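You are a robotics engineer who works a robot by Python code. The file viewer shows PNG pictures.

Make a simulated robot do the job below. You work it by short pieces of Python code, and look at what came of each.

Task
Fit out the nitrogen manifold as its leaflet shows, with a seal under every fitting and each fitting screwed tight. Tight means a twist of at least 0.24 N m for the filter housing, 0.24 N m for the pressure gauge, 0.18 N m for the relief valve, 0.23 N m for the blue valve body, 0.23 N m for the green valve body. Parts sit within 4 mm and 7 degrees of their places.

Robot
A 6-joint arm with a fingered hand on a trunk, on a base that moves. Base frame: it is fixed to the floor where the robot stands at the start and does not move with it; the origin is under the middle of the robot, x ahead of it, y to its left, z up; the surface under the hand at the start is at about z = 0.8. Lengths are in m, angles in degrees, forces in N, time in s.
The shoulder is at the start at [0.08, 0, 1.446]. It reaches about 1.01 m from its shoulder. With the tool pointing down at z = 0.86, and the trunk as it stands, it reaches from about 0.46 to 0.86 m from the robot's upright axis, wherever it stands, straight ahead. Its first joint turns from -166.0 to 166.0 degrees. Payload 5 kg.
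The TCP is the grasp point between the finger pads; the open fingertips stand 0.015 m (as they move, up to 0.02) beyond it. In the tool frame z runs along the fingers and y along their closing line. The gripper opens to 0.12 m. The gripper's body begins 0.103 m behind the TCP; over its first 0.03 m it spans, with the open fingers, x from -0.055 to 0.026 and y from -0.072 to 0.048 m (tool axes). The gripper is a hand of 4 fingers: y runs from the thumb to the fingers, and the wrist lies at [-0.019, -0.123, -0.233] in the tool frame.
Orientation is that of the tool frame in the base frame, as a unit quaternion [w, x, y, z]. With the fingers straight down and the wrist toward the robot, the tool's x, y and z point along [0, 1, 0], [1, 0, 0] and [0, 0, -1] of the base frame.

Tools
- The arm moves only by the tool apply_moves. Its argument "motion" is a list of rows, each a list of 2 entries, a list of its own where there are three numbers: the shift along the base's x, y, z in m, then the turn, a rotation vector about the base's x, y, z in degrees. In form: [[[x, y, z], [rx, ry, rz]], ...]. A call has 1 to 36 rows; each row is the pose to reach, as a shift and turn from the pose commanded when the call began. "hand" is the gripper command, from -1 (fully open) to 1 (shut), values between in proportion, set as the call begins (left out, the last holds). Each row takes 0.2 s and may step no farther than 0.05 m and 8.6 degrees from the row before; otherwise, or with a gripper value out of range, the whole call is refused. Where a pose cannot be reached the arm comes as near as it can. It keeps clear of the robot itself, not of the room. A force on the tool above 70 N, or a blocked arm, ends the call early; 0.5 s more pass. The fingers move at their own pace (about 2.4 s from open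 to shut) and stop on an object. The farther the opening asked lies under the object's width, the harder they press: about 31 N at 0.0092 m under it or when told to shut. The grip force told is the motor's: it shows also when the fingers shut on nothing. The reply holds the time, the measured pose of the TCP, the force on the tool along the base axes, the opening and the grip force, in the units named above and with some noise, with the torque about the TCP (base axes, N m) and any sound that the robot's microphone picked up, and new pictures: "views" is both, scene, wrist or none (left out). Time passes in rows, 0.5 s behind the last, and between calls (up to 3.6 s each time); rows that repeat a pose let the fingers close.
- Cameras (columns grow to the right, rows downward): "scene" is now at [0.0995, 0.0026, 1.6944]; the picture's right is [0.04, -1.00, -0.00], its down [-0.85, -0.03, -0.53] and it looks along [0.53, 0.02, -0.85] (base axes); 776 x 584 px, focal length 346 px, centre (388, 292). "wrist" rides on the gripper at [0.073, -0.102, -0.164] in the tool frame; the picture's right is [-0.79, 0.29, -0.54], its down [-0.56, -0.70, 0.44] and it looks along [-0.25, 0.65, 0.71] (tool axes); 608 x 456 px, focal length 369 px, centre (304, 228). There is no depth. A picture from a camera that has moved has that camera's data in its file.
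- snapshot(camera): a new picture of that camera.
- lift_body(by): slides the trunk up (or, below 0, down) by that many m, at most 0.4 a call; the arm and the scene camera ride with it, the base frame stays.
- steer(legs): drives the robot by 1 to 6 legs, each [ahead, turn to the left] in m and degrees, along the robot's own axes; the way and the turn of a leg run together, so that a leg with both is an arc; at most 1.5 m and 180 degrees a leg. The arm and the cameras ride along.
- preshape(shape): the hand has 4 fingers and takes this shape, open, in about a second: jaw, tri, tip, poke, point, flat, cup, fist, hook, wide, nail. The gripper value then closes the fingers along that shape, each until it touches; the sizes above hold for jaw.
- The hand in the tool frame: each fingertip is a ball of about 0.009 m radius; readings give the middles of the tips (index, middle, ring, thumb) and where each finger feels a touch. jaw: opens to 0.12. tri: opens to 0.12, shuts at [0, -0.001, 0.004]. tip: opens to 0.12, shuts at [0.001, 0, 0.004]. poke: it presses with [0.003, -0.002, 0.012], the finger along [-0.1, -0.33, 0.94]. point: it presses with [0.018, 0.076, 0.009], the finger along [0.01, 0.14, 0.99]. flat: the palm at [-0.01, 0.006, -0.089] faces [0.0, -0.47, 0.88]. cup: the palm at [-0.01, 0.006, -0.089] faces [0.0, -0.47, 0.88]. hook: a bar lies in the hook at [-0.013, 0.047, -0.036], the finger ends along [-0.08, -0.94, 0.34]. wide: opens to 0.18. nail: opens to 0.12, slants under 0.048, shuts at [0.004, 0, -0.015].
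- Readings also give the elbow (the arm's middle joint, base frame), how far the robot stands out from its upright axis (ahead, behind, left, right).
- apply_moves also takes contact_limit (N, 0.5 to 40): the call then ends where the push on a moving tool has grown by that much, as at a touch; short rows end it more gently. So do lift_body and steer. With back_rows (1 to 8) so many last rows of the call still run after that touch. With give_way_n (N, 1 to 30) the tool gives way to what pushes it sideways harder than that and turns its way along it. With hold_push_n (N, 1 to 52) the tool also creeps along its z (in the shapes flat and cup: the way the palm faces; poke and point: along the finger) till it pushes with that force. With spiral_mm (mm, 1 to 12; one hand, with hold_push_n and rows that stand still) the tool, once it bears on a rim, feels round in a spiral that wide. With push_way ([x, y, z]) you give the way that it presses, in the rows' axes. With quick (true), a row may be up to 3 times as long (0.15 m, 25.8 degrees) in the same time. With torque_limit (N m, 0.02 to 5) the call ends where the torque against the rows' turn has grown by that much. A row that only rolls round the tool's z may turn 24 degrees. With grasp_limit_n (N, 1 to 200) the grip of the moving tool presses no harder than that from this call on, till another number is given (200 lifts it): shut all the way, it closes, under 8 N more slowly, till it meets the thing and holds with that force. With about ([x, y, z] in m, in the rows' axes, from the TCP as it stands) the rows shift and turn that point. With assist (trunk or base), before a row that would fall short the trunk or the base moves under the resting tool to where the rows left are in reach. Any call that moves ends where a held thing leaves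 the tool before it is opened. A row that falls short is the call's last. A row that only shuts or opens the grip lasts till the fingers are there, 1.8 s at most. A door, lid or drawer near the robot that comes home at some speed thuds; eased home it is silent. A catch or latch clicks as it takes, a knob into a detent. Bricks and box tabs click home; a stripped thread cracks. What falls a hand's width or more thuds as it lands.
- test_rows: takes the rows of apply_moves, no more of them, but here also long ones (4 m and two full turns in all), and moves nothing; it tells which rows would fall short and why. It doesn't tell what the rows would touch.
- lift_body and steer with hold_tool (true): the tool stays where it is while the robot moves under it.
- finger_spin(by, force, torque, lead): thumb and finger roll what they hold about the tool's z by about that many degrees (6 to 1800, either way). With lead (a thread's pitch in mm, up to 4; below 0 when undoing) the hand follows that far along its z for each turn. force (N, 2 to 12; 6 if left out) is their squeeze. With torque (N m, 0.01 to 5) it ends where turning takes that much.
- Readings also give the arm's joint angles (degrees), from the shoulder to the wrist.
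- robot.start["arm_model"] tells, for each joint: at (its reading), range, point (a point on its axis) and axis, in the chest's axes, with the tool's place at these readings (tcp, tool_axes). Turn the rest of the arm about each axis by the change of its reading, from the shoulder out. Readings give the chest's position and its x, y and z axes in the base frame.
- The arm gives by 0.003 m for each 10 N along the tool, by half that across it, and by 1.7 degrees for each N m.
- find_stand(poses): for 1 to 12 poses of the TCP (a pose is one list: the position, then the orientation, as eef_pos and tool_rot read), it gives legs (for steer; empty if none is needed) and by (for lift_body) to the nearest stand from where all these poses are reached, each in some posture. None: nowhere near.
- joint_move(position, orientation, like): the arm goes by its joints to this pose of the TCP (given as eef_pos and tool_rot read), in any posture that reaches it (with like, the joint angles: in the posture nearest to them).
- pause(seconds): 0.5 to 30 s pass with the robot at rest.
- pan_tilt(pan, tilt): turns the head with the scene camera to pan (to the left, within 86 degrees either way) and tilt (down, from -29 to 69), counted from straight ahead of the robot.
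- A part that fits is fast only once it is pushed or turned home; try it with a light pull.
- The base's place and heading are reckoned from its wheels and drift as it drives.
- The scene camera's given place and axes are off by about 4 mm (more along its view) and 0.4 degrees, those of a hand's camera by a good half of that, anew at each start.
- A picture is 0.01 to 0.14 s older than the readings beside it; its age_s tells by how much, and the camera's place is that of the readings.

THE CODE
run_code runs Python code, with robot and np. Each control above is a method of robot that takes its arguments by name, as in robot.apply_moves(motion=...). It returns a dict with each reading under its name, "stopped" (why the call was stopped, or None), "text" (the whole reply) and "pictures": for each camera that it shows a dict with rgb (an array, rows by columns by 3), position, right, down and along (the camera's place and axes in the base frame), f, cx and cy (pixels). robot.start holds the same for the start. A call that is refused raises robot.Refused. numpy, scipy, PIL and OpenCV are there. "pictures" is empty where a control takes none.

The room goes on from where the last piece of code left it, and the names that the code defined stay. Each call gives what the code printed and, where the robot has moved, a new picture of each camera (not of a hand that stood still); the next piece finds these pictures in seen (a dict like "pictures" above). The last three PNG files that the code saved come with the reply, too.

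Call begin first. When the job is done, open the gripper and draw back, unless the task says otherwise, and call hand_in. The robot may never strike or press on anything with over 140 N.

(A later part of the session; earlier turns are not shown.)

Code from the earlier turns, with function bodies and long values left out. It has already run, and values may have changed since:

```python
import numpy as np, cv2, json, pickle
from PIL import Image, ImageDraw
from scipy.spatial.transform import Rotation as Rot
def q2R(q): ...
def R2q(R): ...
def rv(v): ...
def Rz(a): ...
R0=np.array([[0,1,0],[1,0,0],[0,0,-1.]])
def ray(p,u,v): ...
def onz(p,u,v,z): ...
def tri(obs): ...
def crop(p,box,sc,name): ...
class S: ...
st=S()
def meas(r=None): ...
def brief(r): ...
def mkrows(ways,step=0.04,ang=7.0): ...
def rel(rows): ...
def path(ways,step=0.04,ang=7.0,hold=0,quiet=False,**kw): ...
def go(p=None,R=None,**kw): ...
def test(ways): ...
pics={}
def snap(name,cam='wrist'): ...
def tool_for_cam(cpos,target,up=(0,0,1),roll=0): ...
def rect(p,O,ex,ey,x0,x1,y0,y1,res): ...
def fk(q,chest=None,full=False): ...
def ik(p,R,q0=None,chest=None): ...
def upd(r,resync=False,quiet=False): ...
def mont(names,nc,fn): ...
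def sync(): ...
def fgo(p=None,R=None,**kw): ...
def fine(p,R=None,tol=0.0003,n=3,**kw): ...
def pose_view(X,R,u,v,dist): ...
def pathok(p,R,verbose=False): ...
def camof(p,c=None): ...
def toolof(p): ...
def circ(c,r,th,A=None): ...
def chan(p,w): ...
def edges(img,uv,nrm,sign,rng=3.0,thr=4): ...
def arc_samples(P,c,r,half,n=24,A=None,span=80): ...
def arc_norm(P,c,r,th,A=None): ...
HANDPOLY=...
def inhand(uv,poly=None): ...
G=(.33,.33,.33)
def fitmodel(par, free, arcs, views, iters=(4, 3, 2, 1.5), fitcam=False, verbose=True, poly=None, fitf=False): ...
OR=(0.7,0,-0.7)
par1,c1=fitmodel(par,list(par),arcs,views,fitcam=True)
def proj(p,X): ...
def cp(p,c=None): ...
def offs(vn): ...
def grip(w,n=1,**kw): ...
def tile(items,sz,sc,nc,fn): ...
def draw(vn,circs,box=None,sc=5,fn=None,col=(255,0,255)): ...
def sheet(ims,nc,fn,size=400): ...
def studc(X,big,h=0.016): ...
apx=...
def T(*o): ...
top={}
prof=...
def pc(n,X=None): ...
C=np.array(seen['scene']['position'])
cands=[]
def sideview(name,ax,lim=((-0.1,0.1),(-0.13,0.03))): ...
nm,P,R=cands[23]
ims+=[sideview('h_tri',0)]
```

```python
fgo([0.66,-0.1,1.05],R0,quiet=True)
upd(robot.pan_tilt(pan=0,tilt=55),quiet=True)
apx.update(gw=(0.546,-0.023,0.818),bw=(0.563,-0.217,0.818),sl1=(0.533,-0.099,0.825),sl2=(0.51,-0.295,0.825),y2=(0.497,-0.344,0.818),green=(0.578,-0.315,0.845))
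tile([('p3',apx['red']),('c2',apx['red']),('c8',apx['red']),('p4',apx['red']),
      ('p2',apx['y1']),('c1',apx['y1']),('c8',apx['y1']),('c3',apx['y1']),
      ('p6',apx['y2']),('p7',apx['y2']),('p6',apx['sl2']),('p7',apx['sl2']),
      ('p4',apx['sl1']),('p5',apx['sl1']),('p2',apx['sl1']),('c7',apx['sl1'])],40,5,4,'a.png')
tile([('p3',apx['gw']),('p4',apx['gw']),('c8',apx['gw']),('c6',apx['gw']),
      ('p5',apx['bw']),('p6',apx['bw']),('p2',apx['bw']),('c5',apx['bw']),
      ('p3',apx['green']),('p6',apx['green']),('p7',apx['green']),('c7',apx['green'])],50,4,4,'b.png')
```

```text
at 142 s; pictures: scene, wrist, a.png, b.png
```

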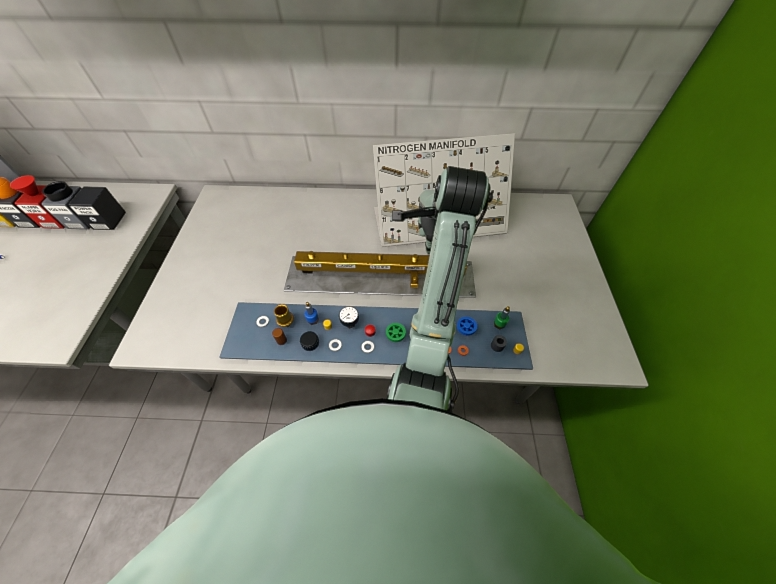

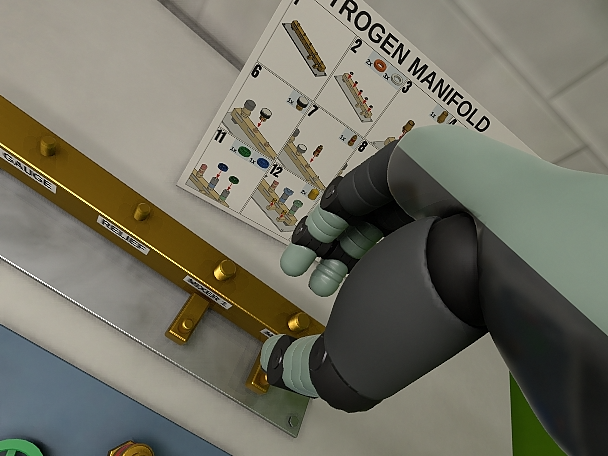

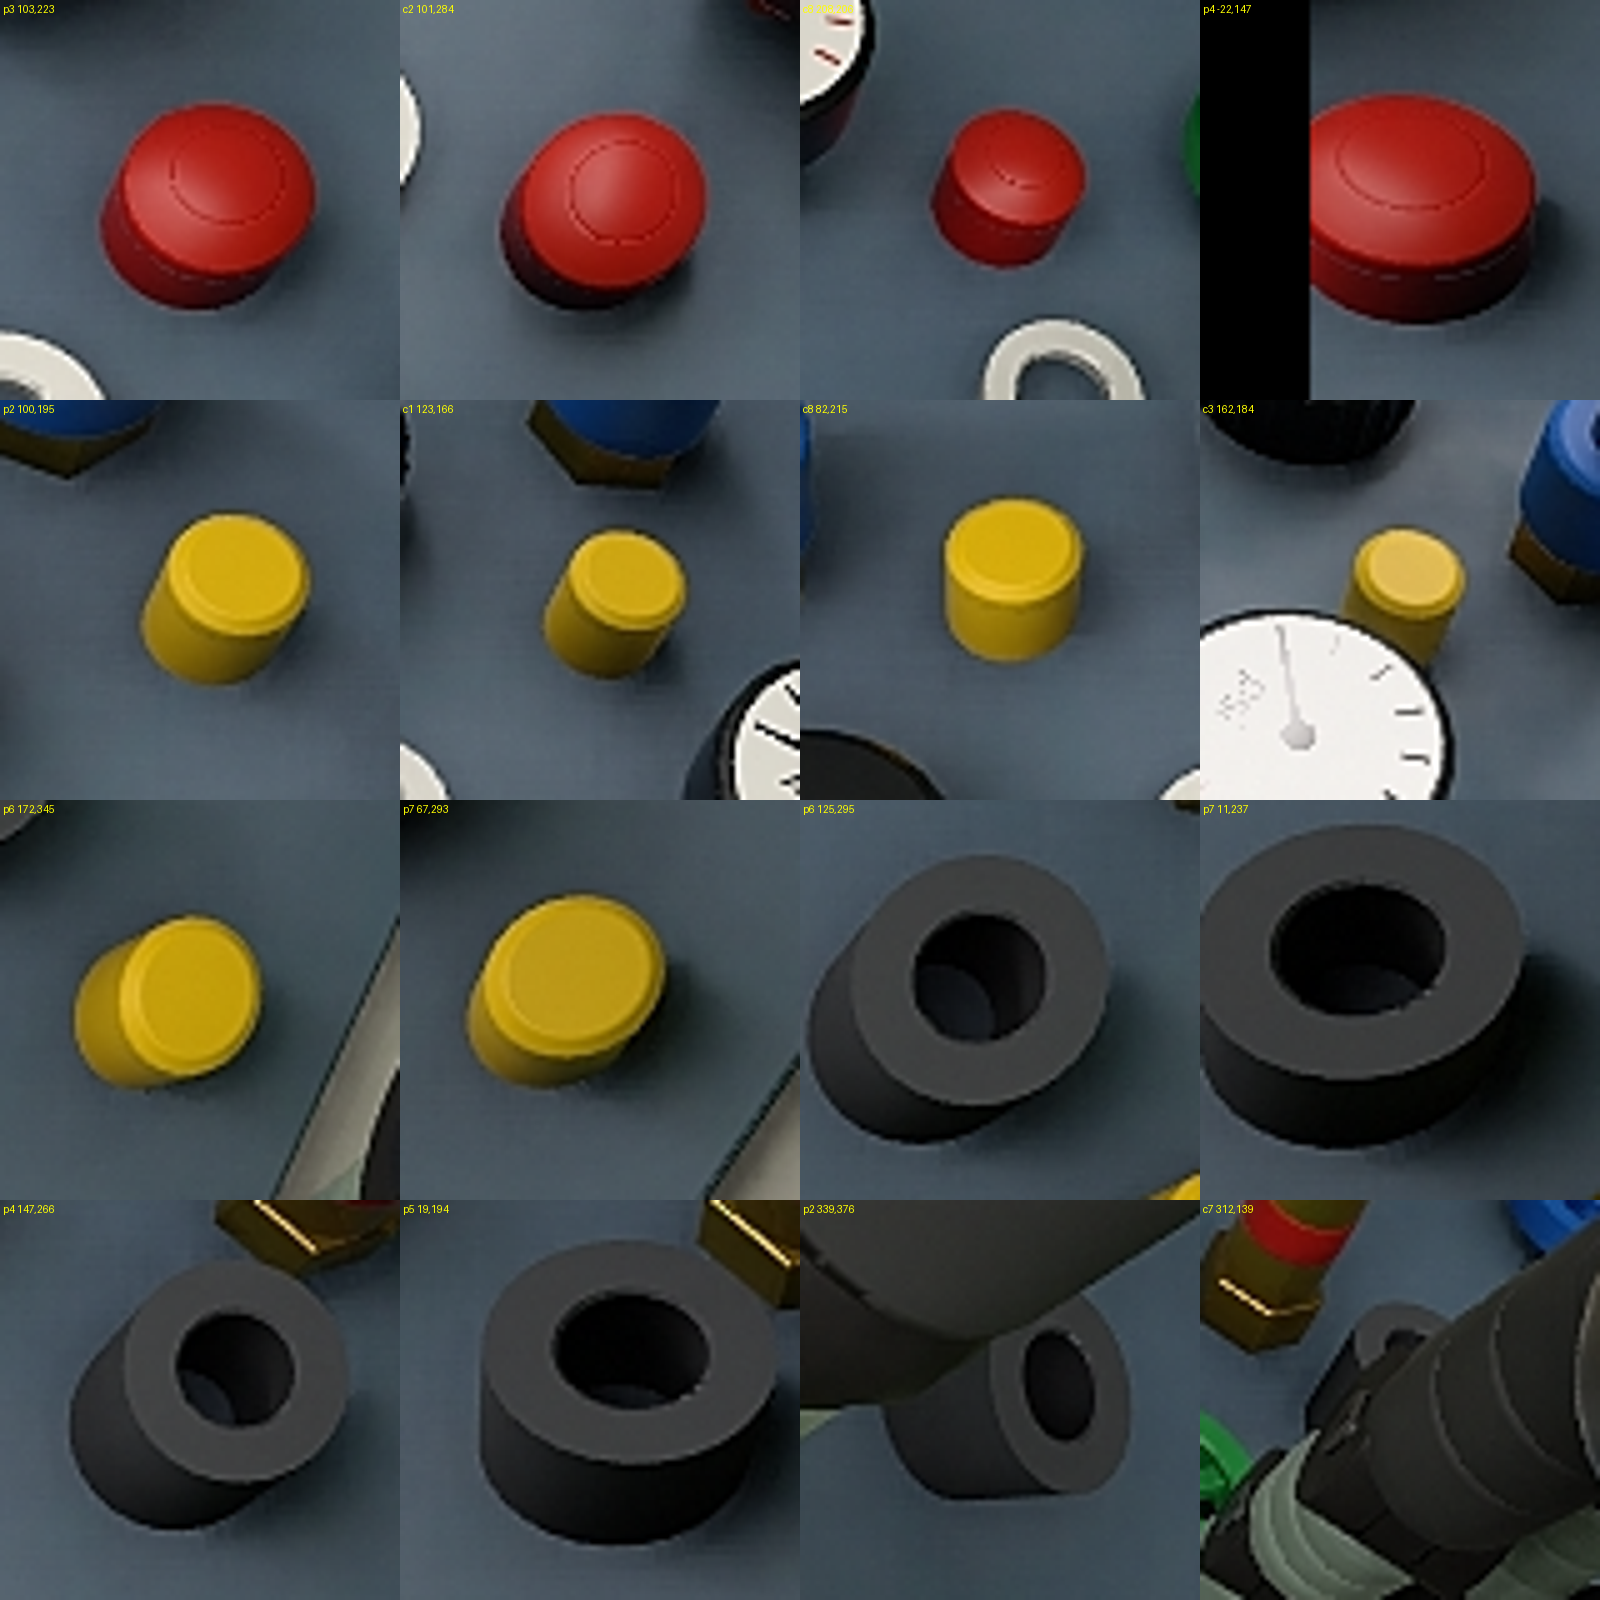

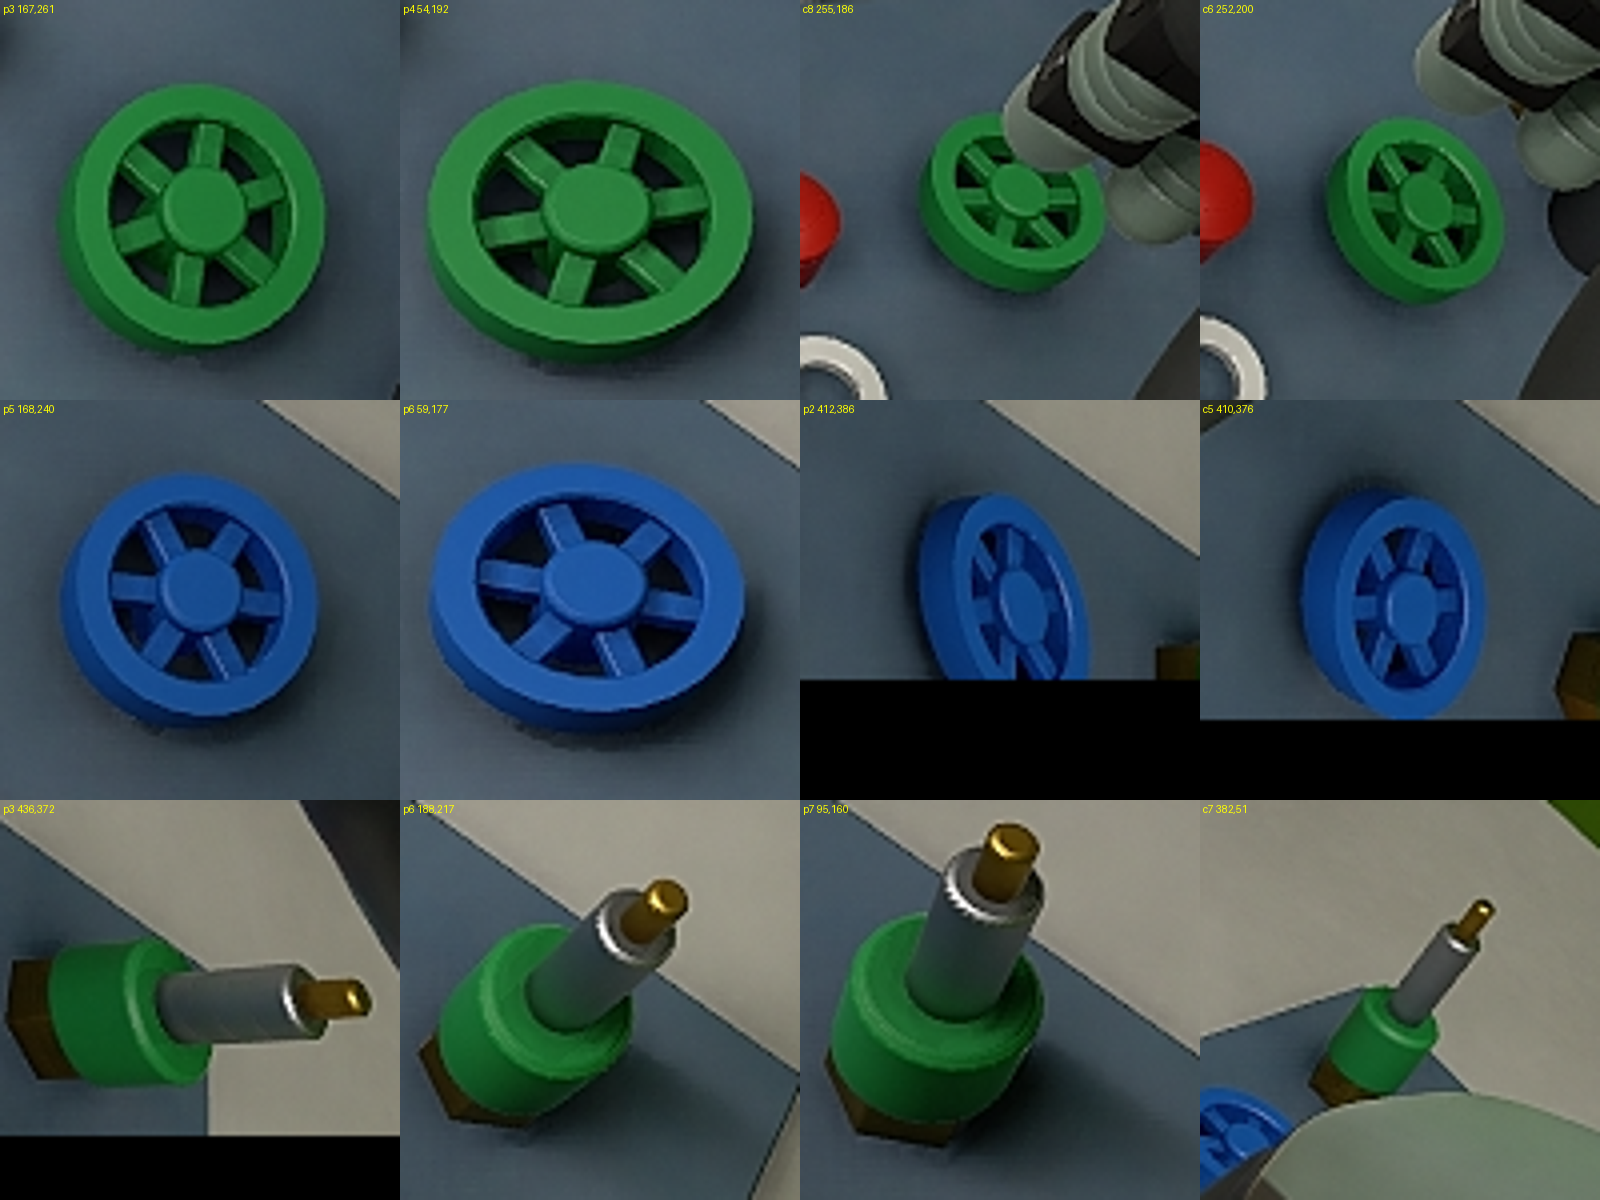

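```python
top['red']=T(('p3',103+228/5,223+172/5),('c2',101+222/5,284+192/5),('p4',-22+211/5,147+162/5))
top['y1']=T(('p2',100+244/5,195+167/5),('c1',123+231/5,166+175/5),('c8',82+214/5,215+141/5),('c3',162+211/5,184+168/5))
top['y2']=T(('p6',172+194/5,345+193/5),('p7',67+181/5,293+171/5))
top['sl2']=T(('p6',125+180/5,295+177/5),('p7',11+158/5,237+148/5))
top['sl1']=T(('p4',147+236/5,266+168/5),('p5',19+231/5,194+148/5),('p2',339+259/5,376+185/5))
top['gw']=T(('p3',167+204/4,261+208/4),('p4',54+196/4,192+205/4),('c6',252+229/4,200+201/4))
top['bw']=T(('p5',168+201/4,240+187/4),('p6',59+194/4,177+180/4),('p2',412+227/4,386+207/4),('c5',410+212/4,376+207/4))
top['green']=T(('p3',436+362/4,372+197/4),('p6',188+268/4,217+98/4),('p7',95+213/4,160+42/4),('c7',382+286/4,51+104/4))
for k in ('y2','sl2','green'): print(k, )
prof.update(red=[(0,6.5),(4,12.5),(20,12.5)],y1=[(0,8.3),(2,10),(21,10)],sl1=[(0,16),(0,8.5),(29,16)],gw=[(0,8),(2,25),(2,18),(12,25)],blue=[(0,2.5),(1.5,4),(12,4),(12,7.5),(46,7.5),(47,15.5),(69,15.5),(85,16)],
   housing=[(0,18.5),(0,15),(38,18.5),(38,23),(44,23),(60,16)],elem=[(0,11.5),(2,13),(46,13)],cap=[(0,21),(3,23.5),(23,23.5)],gauge=[(0,23),(1.5,25),(20,25),(46,15)],relief=[(0,5),(1.5,6.5),(12,6.5),(13,13),(50,13),(64,15)])
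for a,b in (('y2','y1'),('sl2','sl1'),('bw','gw'),('green','blue')): prof[a]=prof[b]
ims=[]
for n,vs in dict(red=('p3','c2','c8','p4'),y1=('p2','c1'),y2=('p6','p7'),sl1=('p4','p5'),sl2=('p6','p7'),gw=('p4','c6'),bw=('p6','p2'),green=('p3','p6','p7','c7')).items():
    ims+=[draw(v,pc(n)) for v in vs]
sheet(ims,5,'a.png',340)
```

```text
[0.551  0.0445 0.8257] [[-0.1, 0.7], [0.3, -0.5], [0.5, -0.2]]
[0.5677 0.1573 0.8307] [[-0.5, -0.3], [0.7, -0.3], [1.6, 1.3], [1.0, -0.2]]
[ 0.496  -0.3397  0.8281] [[0.6, -1.1], [-0.8, 1.1]]
[ 0.5082 -0.2892  0.8379] [[0.5, -0.8], [-0.7, 0.8]]
[ 0.5355 -0.0993  0.8378] [[1.1, -0.9], [-1.2, 0.8], [-0.2, 0.0]]
[ 0.5411 -0.0232  0.8279] [[1.5, 0.2], [-0.3, -1.2], [-0.4, 1.0]]
[ 0.5617 -0.2144  0.8258] [[0.2, 0.7], [-0.3, -0.2], [-1.3, -1.5], [1.0, 1.3]]
[ 0.5727 -0.3068  0.8939] [[2.1, -0.5], [-0.1, -0.4], [-1.0, 1.4], [-0.7, 0.6]]
y2
sl2
green
at 142 s; pictures: a.png
```

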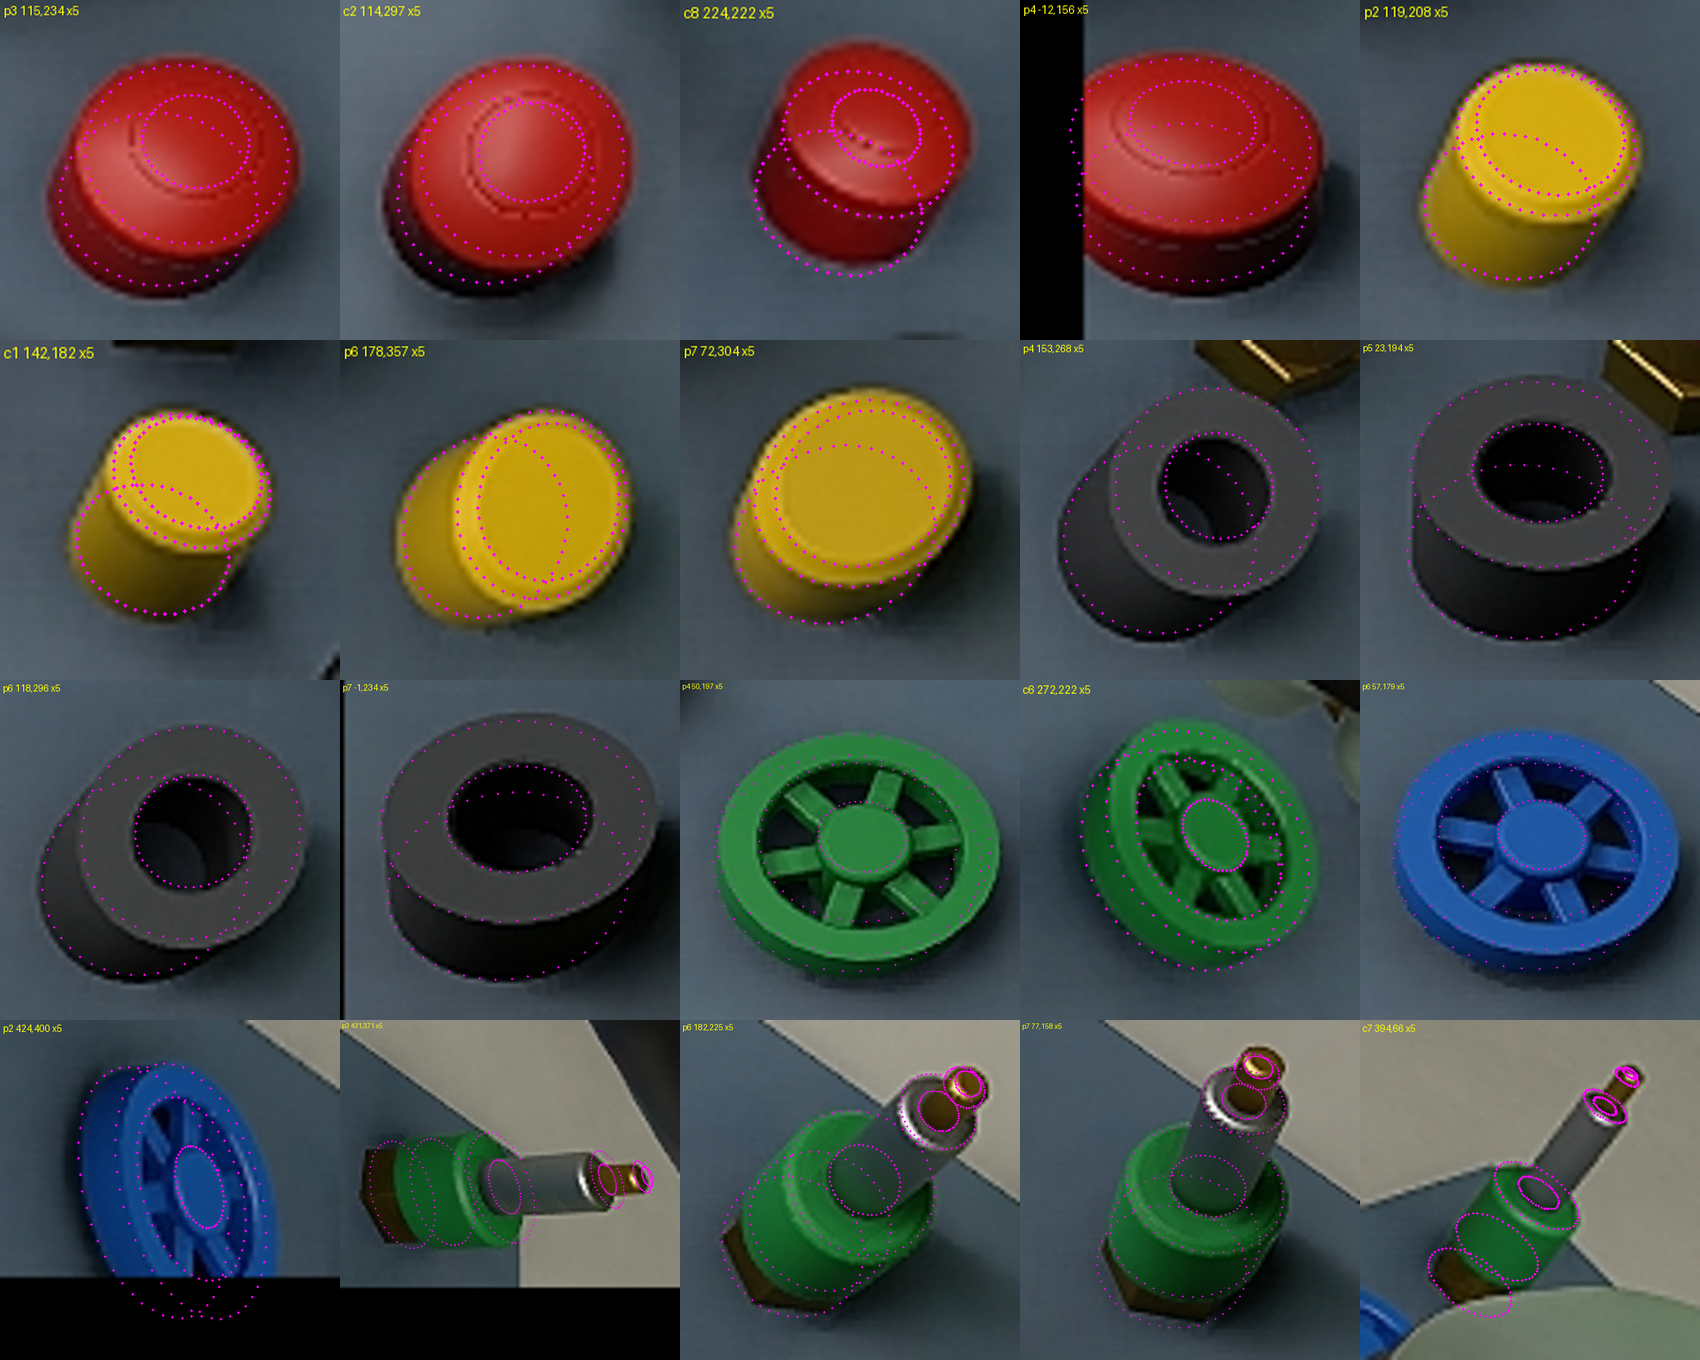

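```python
MAT=0.8092
prof.update(red=[(0,7.7),(3,14),(18,14)],y1=[(0,9),(2,10.7),(21,10.7)],sl1=[(0,16.5),(0,8.7),(29,16.5)],gw=[(0,8),(1,26),(1,18.5),(11,26)])
for a,b in (('y2','y1'),('sl2','sl1'),('bw','gw')): prof[a]=prof[b]
for w in ('w1','w2','w3'): top[w]=np.array([par1[w+'x'],par1[w+'y'],0.8128]); prof[w]=[(0,16),(0,10),(3,16)]
for w in ('o1','o2'): top[w]=np.append(tri([(cp(pics['p5']),*proj(cp(pics['p5']),[par1[w+'x'],par1[w+'y'],par1['oz']]))]*1+[(cp(pics['p4']),*proj(cp(pics['p4']),[par1[w+'x'],par1[w+'y'],par1['oz']]))])[0][:2],0.8125); top[w]=onz(cp(pics['p5']),*proj(cp(pics['p5']),[par1[w+'x'],par1[w+'y'],par1['oz']]),0.8125); prof[w]=[(0,13),(0,7),(3,13)]
h7='''
def cyls(n):
    X=top[n]; 
    c={'housing':[(0,60,18.5),(38,44,23)],'elem':[(0,46,13)],'blue':[(0,12,4),(12,46,7.5),(46,69,15.5),(69,85,18)],'cap':[(0,23,23.5)],'gauge':[(0,20,25),(20,46,16)],'relief':[(0,12,6.5),(12,50,13),(50,64,16)],'red':[(0,18,14)],'y1':[(0,21,11)],'sl1':[(0,29,16.5)],'gw':[(0,18,26)],'w1':[(0,3,16)],'o1':[(0,3,13)]}
    k={'green':'blue','y2':'y1','sl2':'sl1','bw':'gw','w2':'w1','w3':'w1','o2':'o1'}.get(n,n)
    return [(X[0],X[1],X[2]-b/1000,X[2]-a/1000,r/1000) for a,b,r in c[k]]
def handpts(shape,w):
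    ring=[(-.036,.033,-.097,.011),(-.035,.032,-.043,.0095),(-.034,-.001,-.045,.009),(-.033,-.008,-.065,.009)]
    mid=[(-.013,.037,-.095,.011),(-.013,.038,-.036,.0095),(-.012,.005,-.037,.009),(-.011,-.004,-.056,.009)]
    if shape=='nail':
        d=(w-0.042)/2
        th=[(.008,-.033,-.118,.016),(.004,-.054,-.066,.015),(.003,-.059-d*.3,-.023,.011),(.003,-.0305-d,-.016,.0095)]
        ix=[(.01,.04,-.096,.011),(.006,.066+d*.7,-.048,.0095),(.004,.051+d,-.02,.009),(.003,.0305+d,-.015,.009)]
        F=[th,ix,mid,ring]
    else:
        d=(w-0.035)/2
        th=[(.008,-.033,-.118,.016),(.003,-.046-d*.4,-.061,.015),(.001,-.038-d*.8,-.019,.011),(0,-.027-d,.0035,.0095)]
        x=0 if shape=='tip' else .0105
        ix=[(.01,.04,-.096,.011),(.005+x/2,.046+d*.6,-.04,.0095),(.002+x*.8,.038+d*.9,-.01,.009),(x,.027+d,.0045,.009)]
        if shape=='tri': mid=[(-.013,.037,-.095,.011),(-.013,.057+d*.6,-.039,.0095),(-.012,.042+d*.9,-.007,.009),(-.0115,.027+d,.005,.009)]
        F=[th,ix,mid,ring]
    F.append([(-.045,.03,-.10,.015),(.012,.035,-.10,.015)]);F.append([(-.045,-.02,-.125,.015),(.012,-.02,-.125,.015)])
    out=[]
    for f in F:
        f=np.array(f)
        for a,b in zip(f[:-1],f[1:]): out+=[a+(b-a)*t for t in np.linspace(0,1,7)]
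    return np.array(out)
def clear(P,R,shape,w,skip=(),only=None,above=True):
    H=handpts(shape,w); X=np.asarray(P)+H[:,:3]@R.T; best=(9,None)
    for n in (only or top):
        if n in skip: continue
        for x,y,z0,z1,r in cyls(n):
            dr=np.hypot(X[:,0]-x,X[:,1]-y)-r; dz=X[:,2]-z1 if above else np.maximum(X[:,2]-z1,z0-X[:,2])
            d=np.where((dr>0)&(dz>0),np.hypot(dr,dz),np.maximum(dr,dz))-H[:,3]
            if d.min()<best[0]: best=(d.min(),n)
    return best
def yawscan(n,z,shape,w,skip=(),yaws=range(-90,91,15),X=None):
    X=top[n] if X is None else X; out=[]
    for y in yaws:
        R=Rz(y)@R0; P=np.array([X[0],X[1],z]); c,m=clear(P,R,shape,w,skip=(n,)+tuple(skip))
        q0=[-np.degrees(np.arctan2(X[1],X[0]-.08)),15,0,90,0,-80,0]; q,e=ik(P,R0,q0)
        for t in (0.33,0.66,1): q,e=ik(P,Rz(y*t)@R0,q)
        q2,e2=ik(P+[0,0,0.11],R,q)
        out.append('%d:%.0f(%s)%s'%(y,c*1000,m,'' if e<1 and e2<1 else ' X' if e>=1 else ' x'))
    print(n,'  '.join(out))
'''
open('h7.py','w').write(h7); exec(h7)
upd(robot.lift_body(by=0.04,hold_tool=True),resync=True); print(st.last['chest position'])
for w in ('w1','w2','w3'): yawscan(w,MAT-0.005,'nail',0.042)
for w in ('o1','o2'): yawscan(w,MAT-0.005,'nail',0.036)
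print(top)
```

```text
t=143.2 p [ 0.662  -0.0985  1.0467] dR [-0.3  0.  -0.1] F [-0.5, -0.2, -0.8] T [-0.01, 0.0, 0.04] open 0.0355 ff 0.1 stop: None
[-0.0003, 0.0006, 1.4256]
w1 -90:-21(housing) X  -75:-9(housing)  -60:-6(housing)  -45:-13(housing)  -30:-8(housing)  -15:-1(housing)  0:2(housing)  15:2(housing)  30:5(housing)  45:1(elem)  60:-0(housing)  75:-15(housing)  90:-25(housing)
w2 -90:-17(cap) x  -75:-12(cap) x  -60:-1(gauge)  -45:-16(gauge)  -30:-21(gauge)  -15:-11(gauge)  0:-1(gauge)  15:-11(y1)  30:-6(y1)  45:2(gauge)  60:-8(cap)  75:-15(cap)  90:-13(cap)
w3 -90:1(gw) x  -75:-7(gw) x  -60:-7(gw)  -45:2(gw)  -30:-7(red)  -15:-14(red)  0:-13(red)  15:-6(gauge)  30:-14(gauge)  45:-6(gauge)  60:10(gauge)  75:5(gauge)  90:4(gw) x
o1 -90:-1(o2)  -75:1(o2)  -60:4(bw)  -45:3(bw)  -30:8(bw)  -15:18(bw)  0:17(bw)  15:13(sl1)  30:-2(sl1)  45:-12(sl1)  60:-9(sl1)  75:-1(o2) x  90:-1(o2) x
o2 -90:-1(o1)  -75:-1(o1)  -60:3(o1)  -45:-2(bw)  -30:-11(bw)  -15:-11(bw)  0:-7(bw)  15:4(bw)  30:9(bw)  45:6(o1)  60:0(o1)  75:-1(o1) x  90:-1(o1) x
{'housing': array([0.5818, 0.2727, 0.869 ]), 'elem': array([0.5257, 0.2755, 0.8552]), 'blue': array([0.5881, 0.2009, 0.8939]), 'cap': array([0.5185, 0.2003, 0.8326]), 'relief': array([ 0.5814, -0.0974,  0.8737]), 'gauge': array([0.5767, 0.098 , 0.8562]), 'red': array([0.551 , 0.0445, 0.8257]), 'y1': array([0.5677, 0.1573, 0.8307]), 'y2': array([ 0.496 , -0.3397,  0.8281]), 'sl2': array([ 0.5082, -0.2892,  0.8379]), 'sl1': array([ 0.5355, -0.0993,  0.8378]), 'gw': array([ 0.5411, -0.0232,  0.8279]), 'bw': array([ 0.5617, -0.2144,  0.8258]), 'green': array([ 0.5727, -0.3068,  0.8939]), 'w1': array([0.583 , 0.3362, 0.8128]), 'w2': array([0.5108, 0.1329, 0.8128]), 'w3': array([0.5054, 0.0482, 0.8128]), 'o1': array([ 0.4978, -0.1539,  0.8125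]), 'o2': array([ 0.4946, -0.1977,  0.8125])}
at 143 s; pictures: scene, wrist
```

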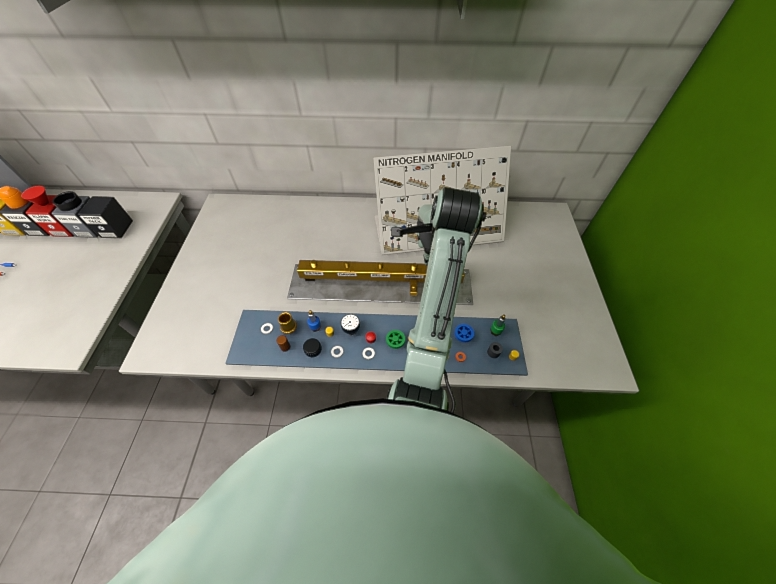

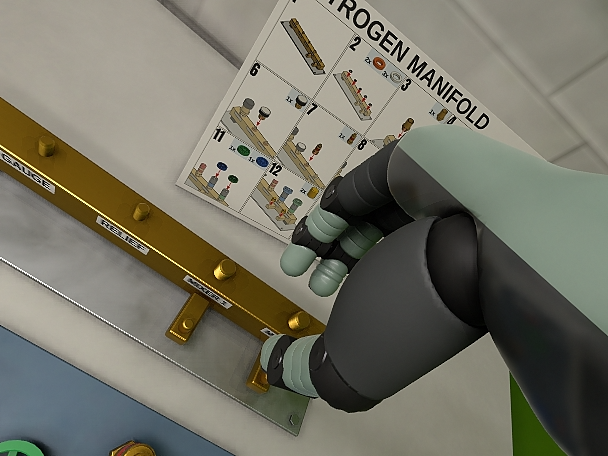

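```python
for w in ('w1','w2','w3'): yawscan(w,MAT-0.005,'nail',0.040,yaws=range(20,75,5))
yawscan('w2',MAT-0.005,'nail',0.040,yaws=list(range(-75,-50,3))+list(range(-8,12,3)))
h8='''
PALM=np.array([(608,168),(530,160),(470,122),(410,122),(385,142),(385,200),(400,225),(360,262),(335,300),(325,350),(400,420),(608,456)],np.float32)
def handmask(p,shape,w,margin=0.002):
    Pt,Rt=toolof(p); P=cp(p); H=handpts(shape,w); X=Pt+H[:,:3]@Rt.T
    uv=proj(P,X); zz=(X-P['position'])@P['along']; m=np.zeros((456,608),np.uint8)
    for (u,v),z,r in zip(uv,zz,H[:,3]): cv2.circle(m,(int(u),int(v)),int((r+margin)*369/z),1,-1)
    cv2.fillPoly(m,[PALM.astype(np.int32)],1); return m
def inhand(uv,poly=None):
    if poly is not None and poly.shape==(456,608):
        return poly[np.clip(uv[:,1].astype(int),0,455),np.clip(uv[:,0].astype(int),0,607)]>0
    poly=HANDPOLY if poly is None else poly
    return np.array([cv2.pointPolygonTest(poly,(float(u),float(v)),False)>=0 for u,v in uv])
def snap(name,cam='wrist'):
    r=robot.snapshot(camera=cam); p=r['pictures'][cam]; p['tcp']=meas(); p['shape']=st.last['shape']; p['w']=st.last['opening']; p['tips']=np.array(st.last['fingertips']); pics[name]=p; return p
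def hm(vn,margin=0.002):
    p=pics[vn]; return handmask(p,p['shape'] if p['shape'] in('nail','tip','tri') else 'tri',p['w'],margin)
def locate(vn,X,spec,free=('x','y'),iters=(6,3,2),A=None,verbose=False,mask=True):
    # spec: list of (depth_mm, r_mm, half, chan, sign)
    A=np.eye(3) if A is None else A
    par=dict(x=X[0],y=X[1],z=X[2],a=0.,b=0.,dr=0.)
    def AA(p): return rv([p['a']*1000,p['b']*1000,0])@A
    arcs=[(lambda p,d=d,r=r:(np.array([p['x'],p['y'],p['z']])-AA(p)[:,2]*d/1000,r/1000+p['dr'],AA(p)),half,w,sg) for d,r,half,w,sg in spec]
    pp,_=fitmodel(par,list(free),arcs,[vn],iters=iters,verbose=verbose,poly=hm(vn) if mask else np.zeros((456,608),np.uint8))
    Xn=np.array([pp['x'],pp['y'],pp['z']])
    return (Xn,AA(pp)) if 'a' in free else Xn
def specc(X,spec,A=None):
    A=np.eye(3) if A is None else A
    return [(np.asarray(X)-A[:,2]*s[0]/1000,s[1]/1000,A) for s in spec]
def intool(vn,X):
    Pt,Rt=toolof(pics[vn]); return Rt.T@(np.asarray(X)-Pt)
def fromtool(x,vn=None):
    Pt,Rt=toolof(pics[vn]) if vn else meas(); return Pt+Rt@np.asarray(x)
def tipmid():
    t=np.array(st.last['fingertips']); return (t[0]+t[3])/2
'''
open('h8.py','w').write(h8); exec(h8)
SP=dict(o=[(0,13.1,'far',OR,-1),(0,6.8,'near',OR,1)],w=[(0,16.1,'far',G,-1),(0,9.75,'near',G,1)])
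upd(robot.preshape(shape='nail'),quiet=True); r=grip(0.036,2); print(r['opening'],r['fingertips'])
R=Rz(-8)@R0; X=top['o1']; P=X-R@[0.003,0,0]
fgo([P[0],P[1],0.95],R,quiet=True); fine([P[0],P[1],MAT+0.03],R); brief(st.last)
snap('t'); Xn=locate('t',X,SP['o'],verbose=True); print(Xn-X,intool('t',Xn))
im=draw('t',specc(Xn,SP['o']),box=(200,220,400,420),sc=4,fn='a.png')
```

```text
w1 20:3(housing)  25:4(housing)  30:5(housing)  35:6(elem)  40:3(elem)  45:1(elem)  50:1(elem)  55:2(elem)  60:-0(housing)  65:-5(housing)  70:-10(housing)
w2 20:-11(y1)  25:-9(y1)  30:-6(gauge)  35:-3(gauge)  40:-1(gauge)  45:2(gauge)  50:0(cap)  55:-5(cap)  60:-8(cap)  65:-12(cap)  70:-13(cap)
w3 20:-10(gauge)  25:-12(gauge)  30:-13(gauge)  35:-12(gauge)  40:-9(gauge)  45:-5(gauge)  50:-0(gauge)  55:5(gauge)  60:10(gauge)  65:9(gauge)  70:7(gauge)
w2 -75:-12(cap) x  -72:-9(cap) x  -69:-7(cap) x  -66:-4(cap) x  -63:-1(cap)  -60:-1(gauge)  -57:-4(gauge)  -54:-8(gauge)  -51:-11(gauge)  -8:-3(gauge)  -5:0(gauge)  -2:0(gauge)  1:-2(gauge)  4:-3(y1)  7:-5(y1)  10:-8(y1)
0.036 [[0.0035, 0.0276, -0.0148], [-0.0125, -0.0029, -0.0563], [-0.0329, -0.0082, -0.0654], [0.0033, -0.0285, -0.0175]]
t=151.1 p [ 0.4956 -0.1561  0.8371] dR [ 0.   0.  -7.9] F [0.6, -0.4, -0.7] T [0.0, -0.01, -0.01] open 0.0356 ff 0.2 stop: None
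   | joints allow a turn about the tool's z of: [110.0, -90.0]
n 41 med res 0.075 {'x': '496.0(0.08)', 'y': '-154.0(0.09)'}
{'t': 0.07}
[-0.0019 -0.0002  0.    ] [0.0027 0.0017 0.0261]
at 151 s; pictures: scene, wrist, a.png
```

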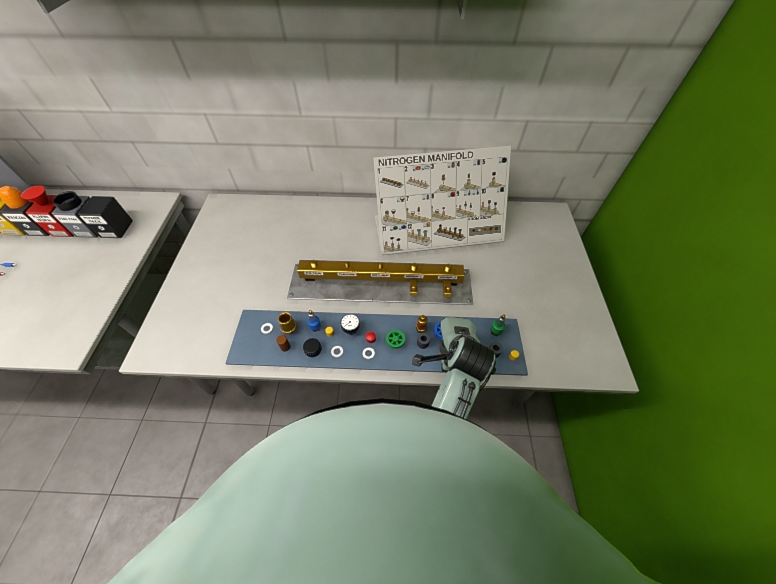

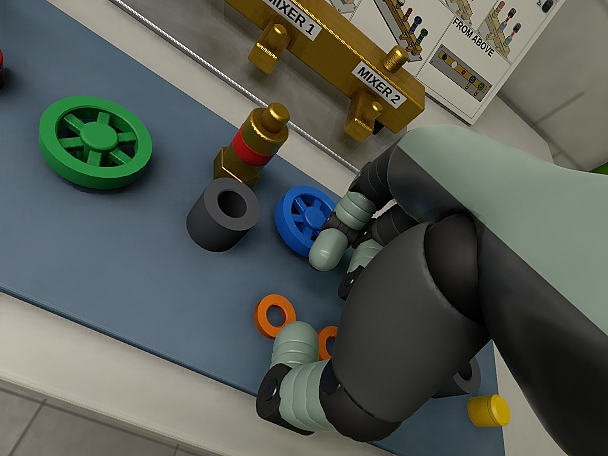

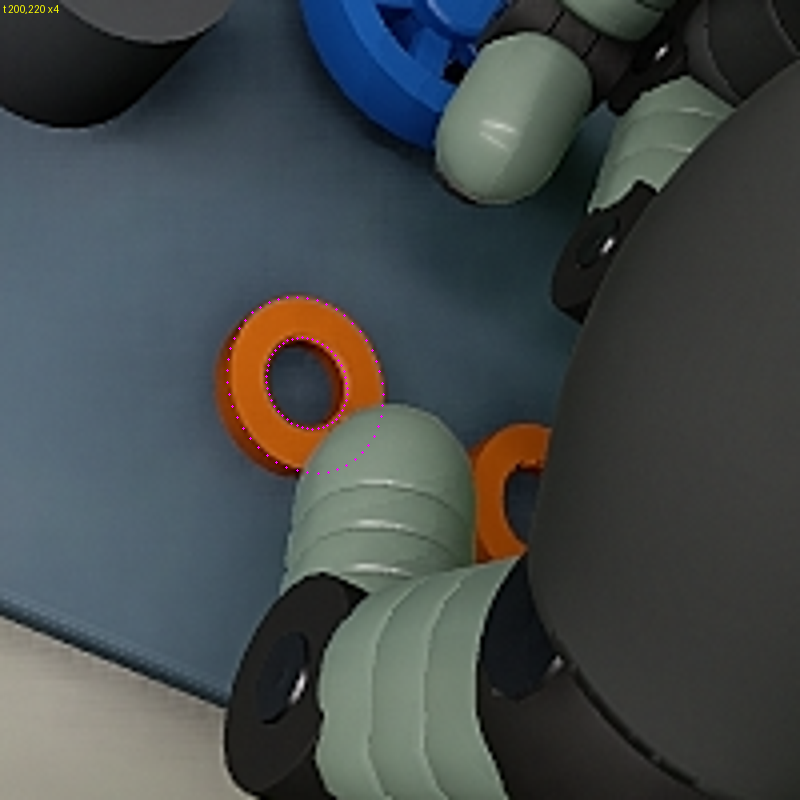

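```python
for l in st.log[-6:]: print(l['time_s'],l['eef_pos'],l['tool_rot'])
print(P,MAT+0.03,toolof(pics['t'])[0])
for i in range(4):
    r=upd(robot.pause(seconds=0.5),quiet=True); print(r['time_s'],r['eef_pos'],r['tool_rot'])
for d in ([0.001,0,0],[0.001,0,0],[0,0.001,0],[0,0,0.001],[-0.001,0,0],[0,-0.001,0]):
    p0=np.array(r['eef_pos'])
    r=upd(robot.apply_moves(motion=[[d,[0,0,0]]]),quiet=True); a=np.array(r['eef_pos'])-p0
    r=upd(robot.pause(seconds=1.0),quiet=True); print(d,a*1000,(np.array(r['eef_pos'])-p0)*1000)
```

```text
146.6 [0.6627, -0.0995, 1.0476] [0.002, 0.708, 0.707, -0.002]
148.4 [0.4992, -0.1564, 0.9497] [-0.003, 0.754, 0.656, 0.0]
149.4 [0.4972, -0.1584, 0.8376] [-0.001, 0.754, 0.657, -0.001]
150.0 [0.4952, -0.1563, 0.8403] [0.002, 0.754, 0.657, -0.001]
150.6 [0.4987, -0.1554, 0.8412] [-0.001, 0.756, 0.655, 0.002]
151.1 [0.4956, -0.1561, 0.8371] [0.0, 0.754, 0.657, 0.0]
[ 0.4974 -0.1568  0.8125] 0.8392000000000001 [ 0.4939 -0.1564  0.8386]
151.6 [0.4958, -0.1562, 0.8373] [0.0, 0.754, 0.657, -0.001]
152.1 [0.4959, -0.1562, 0.8373] [0.0, 0.754, 0.657, -0.001]
152.6 [0.4963, -0.1553, 0.8377] [0.0, 0.754, 0.657, 0.0]
153.2 [0.4964, -0.1554, 0.8378] [0.0, 0.754, 0.657, -0.001]
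[0.001, 0, 0] [ 1.5 -1.2  0.2] [ 1.3 -1.1  0.1]
[0.001, 0, 0] [ 1.3 -0.9  0.4] [ 1.1 -0.8  0.3]
[0, 0.001, 0] [-0.1  1.8 -0.9] [-0.1  1.8 -0.9]
[0, 0, 0.001] [ 0.  -0.1  0. ] [-0.4  0.7  1.6]
[-0.001, 0, 0] [-0.2 -0.8  0.7] [-0.2 -0.8  0.7]
[0, -0.001, 0] [0. 0. 0.] [0. 0. 0.]
at 162 s; pictures: scene, wrist
```

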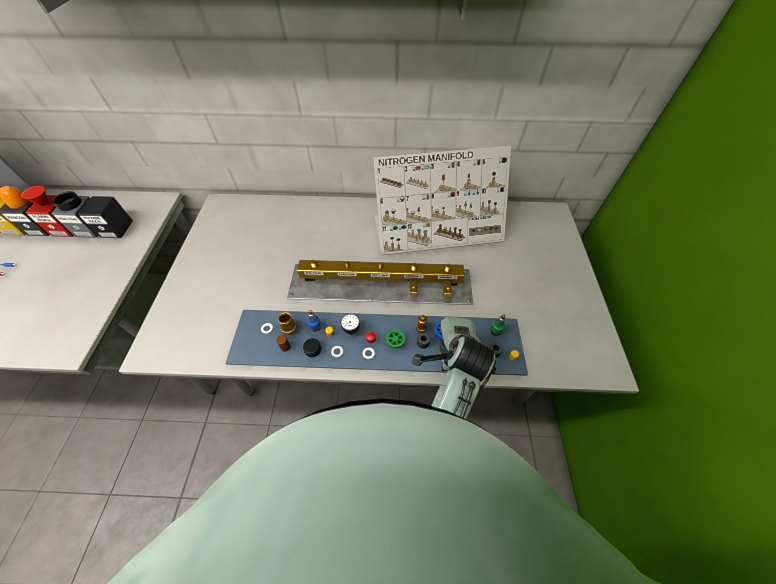

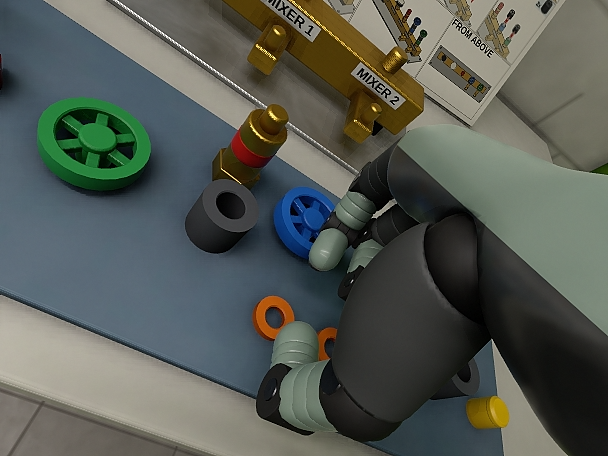

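```python
for vn,p in pics.items():
    if p['cx']!=304 or 'tcp' not in p: continue
    Pt,Rt=p['tcp']; Pc,Rc=toolof(p)
    print(vn,(Rt.T@(p['position']-Pt)*1000).round(1),((Pc-Pt)*1000).round(1),Rot.from_matrix(Rc@Rt.T).as_rotvec(degrees=True).round(2))
```

```text
leaf1 [  73.2 -101.  -162.7] [-0.3 -0.1 -0.2] [ 0.08 -0.09 -0.01]
leaf2 [  72.3 -101.4 -163. ] [-1.4 -1.2 -0.5] [-0.02  0.08 -0.01]
leaf3 [  73.8 -101.3 -164.1] [-1.2  0.3  1.1] [ 0.02  0.04 -0.11]
m0 [  72.7 -101.  -164.7] [-0.3 -0.8  1.9] [ 0.01 -0.05  0.05]
m1 [  73.2 -102.5 -163.1] [-2.1 -0.6  0.3] [-0.06  0.04  0.03]
m2 [  72.9 -100.9 -163.4] [-0.4 -0.8  0.6] [ 0.01 -0.03 -0.05]
m3 [  72.  -100.3 -163.7] [ 0.1 -1.9  0.9] [-0.06  0.02 -0.04]
p0 [  72.7  -99.9 -163.4] [ 0.6 -1.2  0.7] [-0.07 -0.01 -0.02]
p1 [  73.  -101.8 -163.1] [-1.3 -0.7  0.3] [-0.04 -0.01  0.02]
p2 [  72.4 -101.5 -164.8] [-1.3 -1.6  2. ] [-0.02  0.01 -0.15]
p3 [  74.4 -103.3 -161.5] [-2.8  0.7 -1.2] [ 0.04 -0.04 -0.09]
p4 [  73.6 -103.  -162.6] [-2.6 -0.4 -0.1] [-0.05 -0.03 -0.13]
p5 [  74.3 -102.3 -164.9] [-2.   0.3  2.1] [-0.05  0.01 -0.1 ]
p6 [  73.4 -102.4 -163.4] [-2.  -0.2  0.5] [0.   0.01 0.02]
p7 [  72.4 -101.8 -164.4] [-1.  -1.   1.7] [ 0.12 -0.13 -0.04]
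c0 [  72.  -100.9 -161.8] [-1.  -1.  -1.2] [ 0.06 -0.05  0.05]
c1 [  72.9 -103.3 -164.2] [-1.7 -1.8  1.4] [ 0.12 -0.03  0.05]
c2 [  74.4 -101.9 -164. ] [-1.  -1.3  1.1] [-0.02  0.01 -0.12]
c3 [  73.3 -102.7 -165.5] [ 0.9 -2.1  2.5] [0.01 0.04 0.01]
c4 [  72.1 -101.1 -162.8] [ 0.1 -1.9  0.4] [-0.    0.01 -0.16]
c5 [  74.3 -100.8 -164.1] [0.6 1.  1.2] [ 0.11 -0.12  0.05]
c6 [  73.3 -101.4 -163.8] [-1.  -0.2  1.3] [-0.12 -0.12 -0.18]
c7 [  72.6 -101.3 -161.3] [-0.8  0.5 -1.7] [-0.   -0.02  0.08]
c8 [  73.5 -101.5 -163.9] [-0.5  0.3  1.2] [-0.09 -0.14  0.06]
t [  73.3 -102.5 -164. ] [-1.7 -0.3  1.5] [-0.09 -0.09  0.05]
nail0.06 [  72.6 -101.  -163.2] [-0.4 -0.6  0.2] [ 0.18 -0.03 -0.02]
nail0.045 [  72.6 -101.  -163.2] [-0.4 -0.6  0.2] [ 0.18 -0.03 -0.02]
nail0.03 [  72.6 -101.  -163.2] [-0.4 -0.6  0.2] [ 0.18 -0.03 -0.02]
tip0.06 [  72.6 -101.  -163.2] [-0.4 -0.6  0.2] [ 0.18 -0.03 -0.02]
tip0.045 [  72.6 -101.  -163.2] [-0.4 -0.6  0.2] [ 0.18 -0.03 -0.02]
tip0.03 [  72.6 -101.  -163.2] [-0.4 -0.6  0.2] [ 0.18 -0.03 -0.02]
tri0.06 [  72.6 -101.  -163.2] [-0.4 -0.6  0.2] [ 0.18 -0.03 -0.02]
tri0.045 [  72.6 -101.  -163.2] [-0.4 -0.6  0.2] [ 0.18 -0.03 -0.02]
tri0.03 [  72.6 -101.  -163.2] [-0.4 -0.6  0.2] [ 0.18 -0.03 -0.02]
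s00 [  73.6 -100.7 -163.8] [-0.2  0.2  0.8] [ 0.1   0.01 -0.01]
s01 [  71.7 -100.9 -164.2] [-2.2 -0.8  1.3] [ 0.07  0.04 -0.13]
s10 [  73.5 -104.  -163.8] [-3.3 -0.1  1. ] [ 0.05 -0.06  0.  ]
s11 [  73.   -99.1 -161.4] [ 0.4 -1.5 -1.4] [ 0.01 -0.13 -0.15]
s20 [  72.5 -100.9 -162.9] [-0.2 -1.1  0.1] [ 0.05 -0.03  0.01]
s21 [  73.3 -101.7 -162. ] [-0.9  0.4 -0.5] [-0.13 -0.01  0.06]
s30 [  72.  -101.9 -163.9] [-1.3 -1.4  1. ] [ 0.14 -0.04 -0.02]
s31 [  73.7 -101.5 -161.6] [-0.4  0.8 -1.2] [ 0.02 -0.17 -0.11]
s40 [  71.7 -100.7 -163.3] [-0.5 -2.   0.4] [ 0.    0.1  -0.02]
s41 [  70.8 -102.9 -163.8] [-3.2 -0.3  1.2] [-0.08 -0.16  0.04]
at 162 s; pictures: none, as the robot has not moved
```

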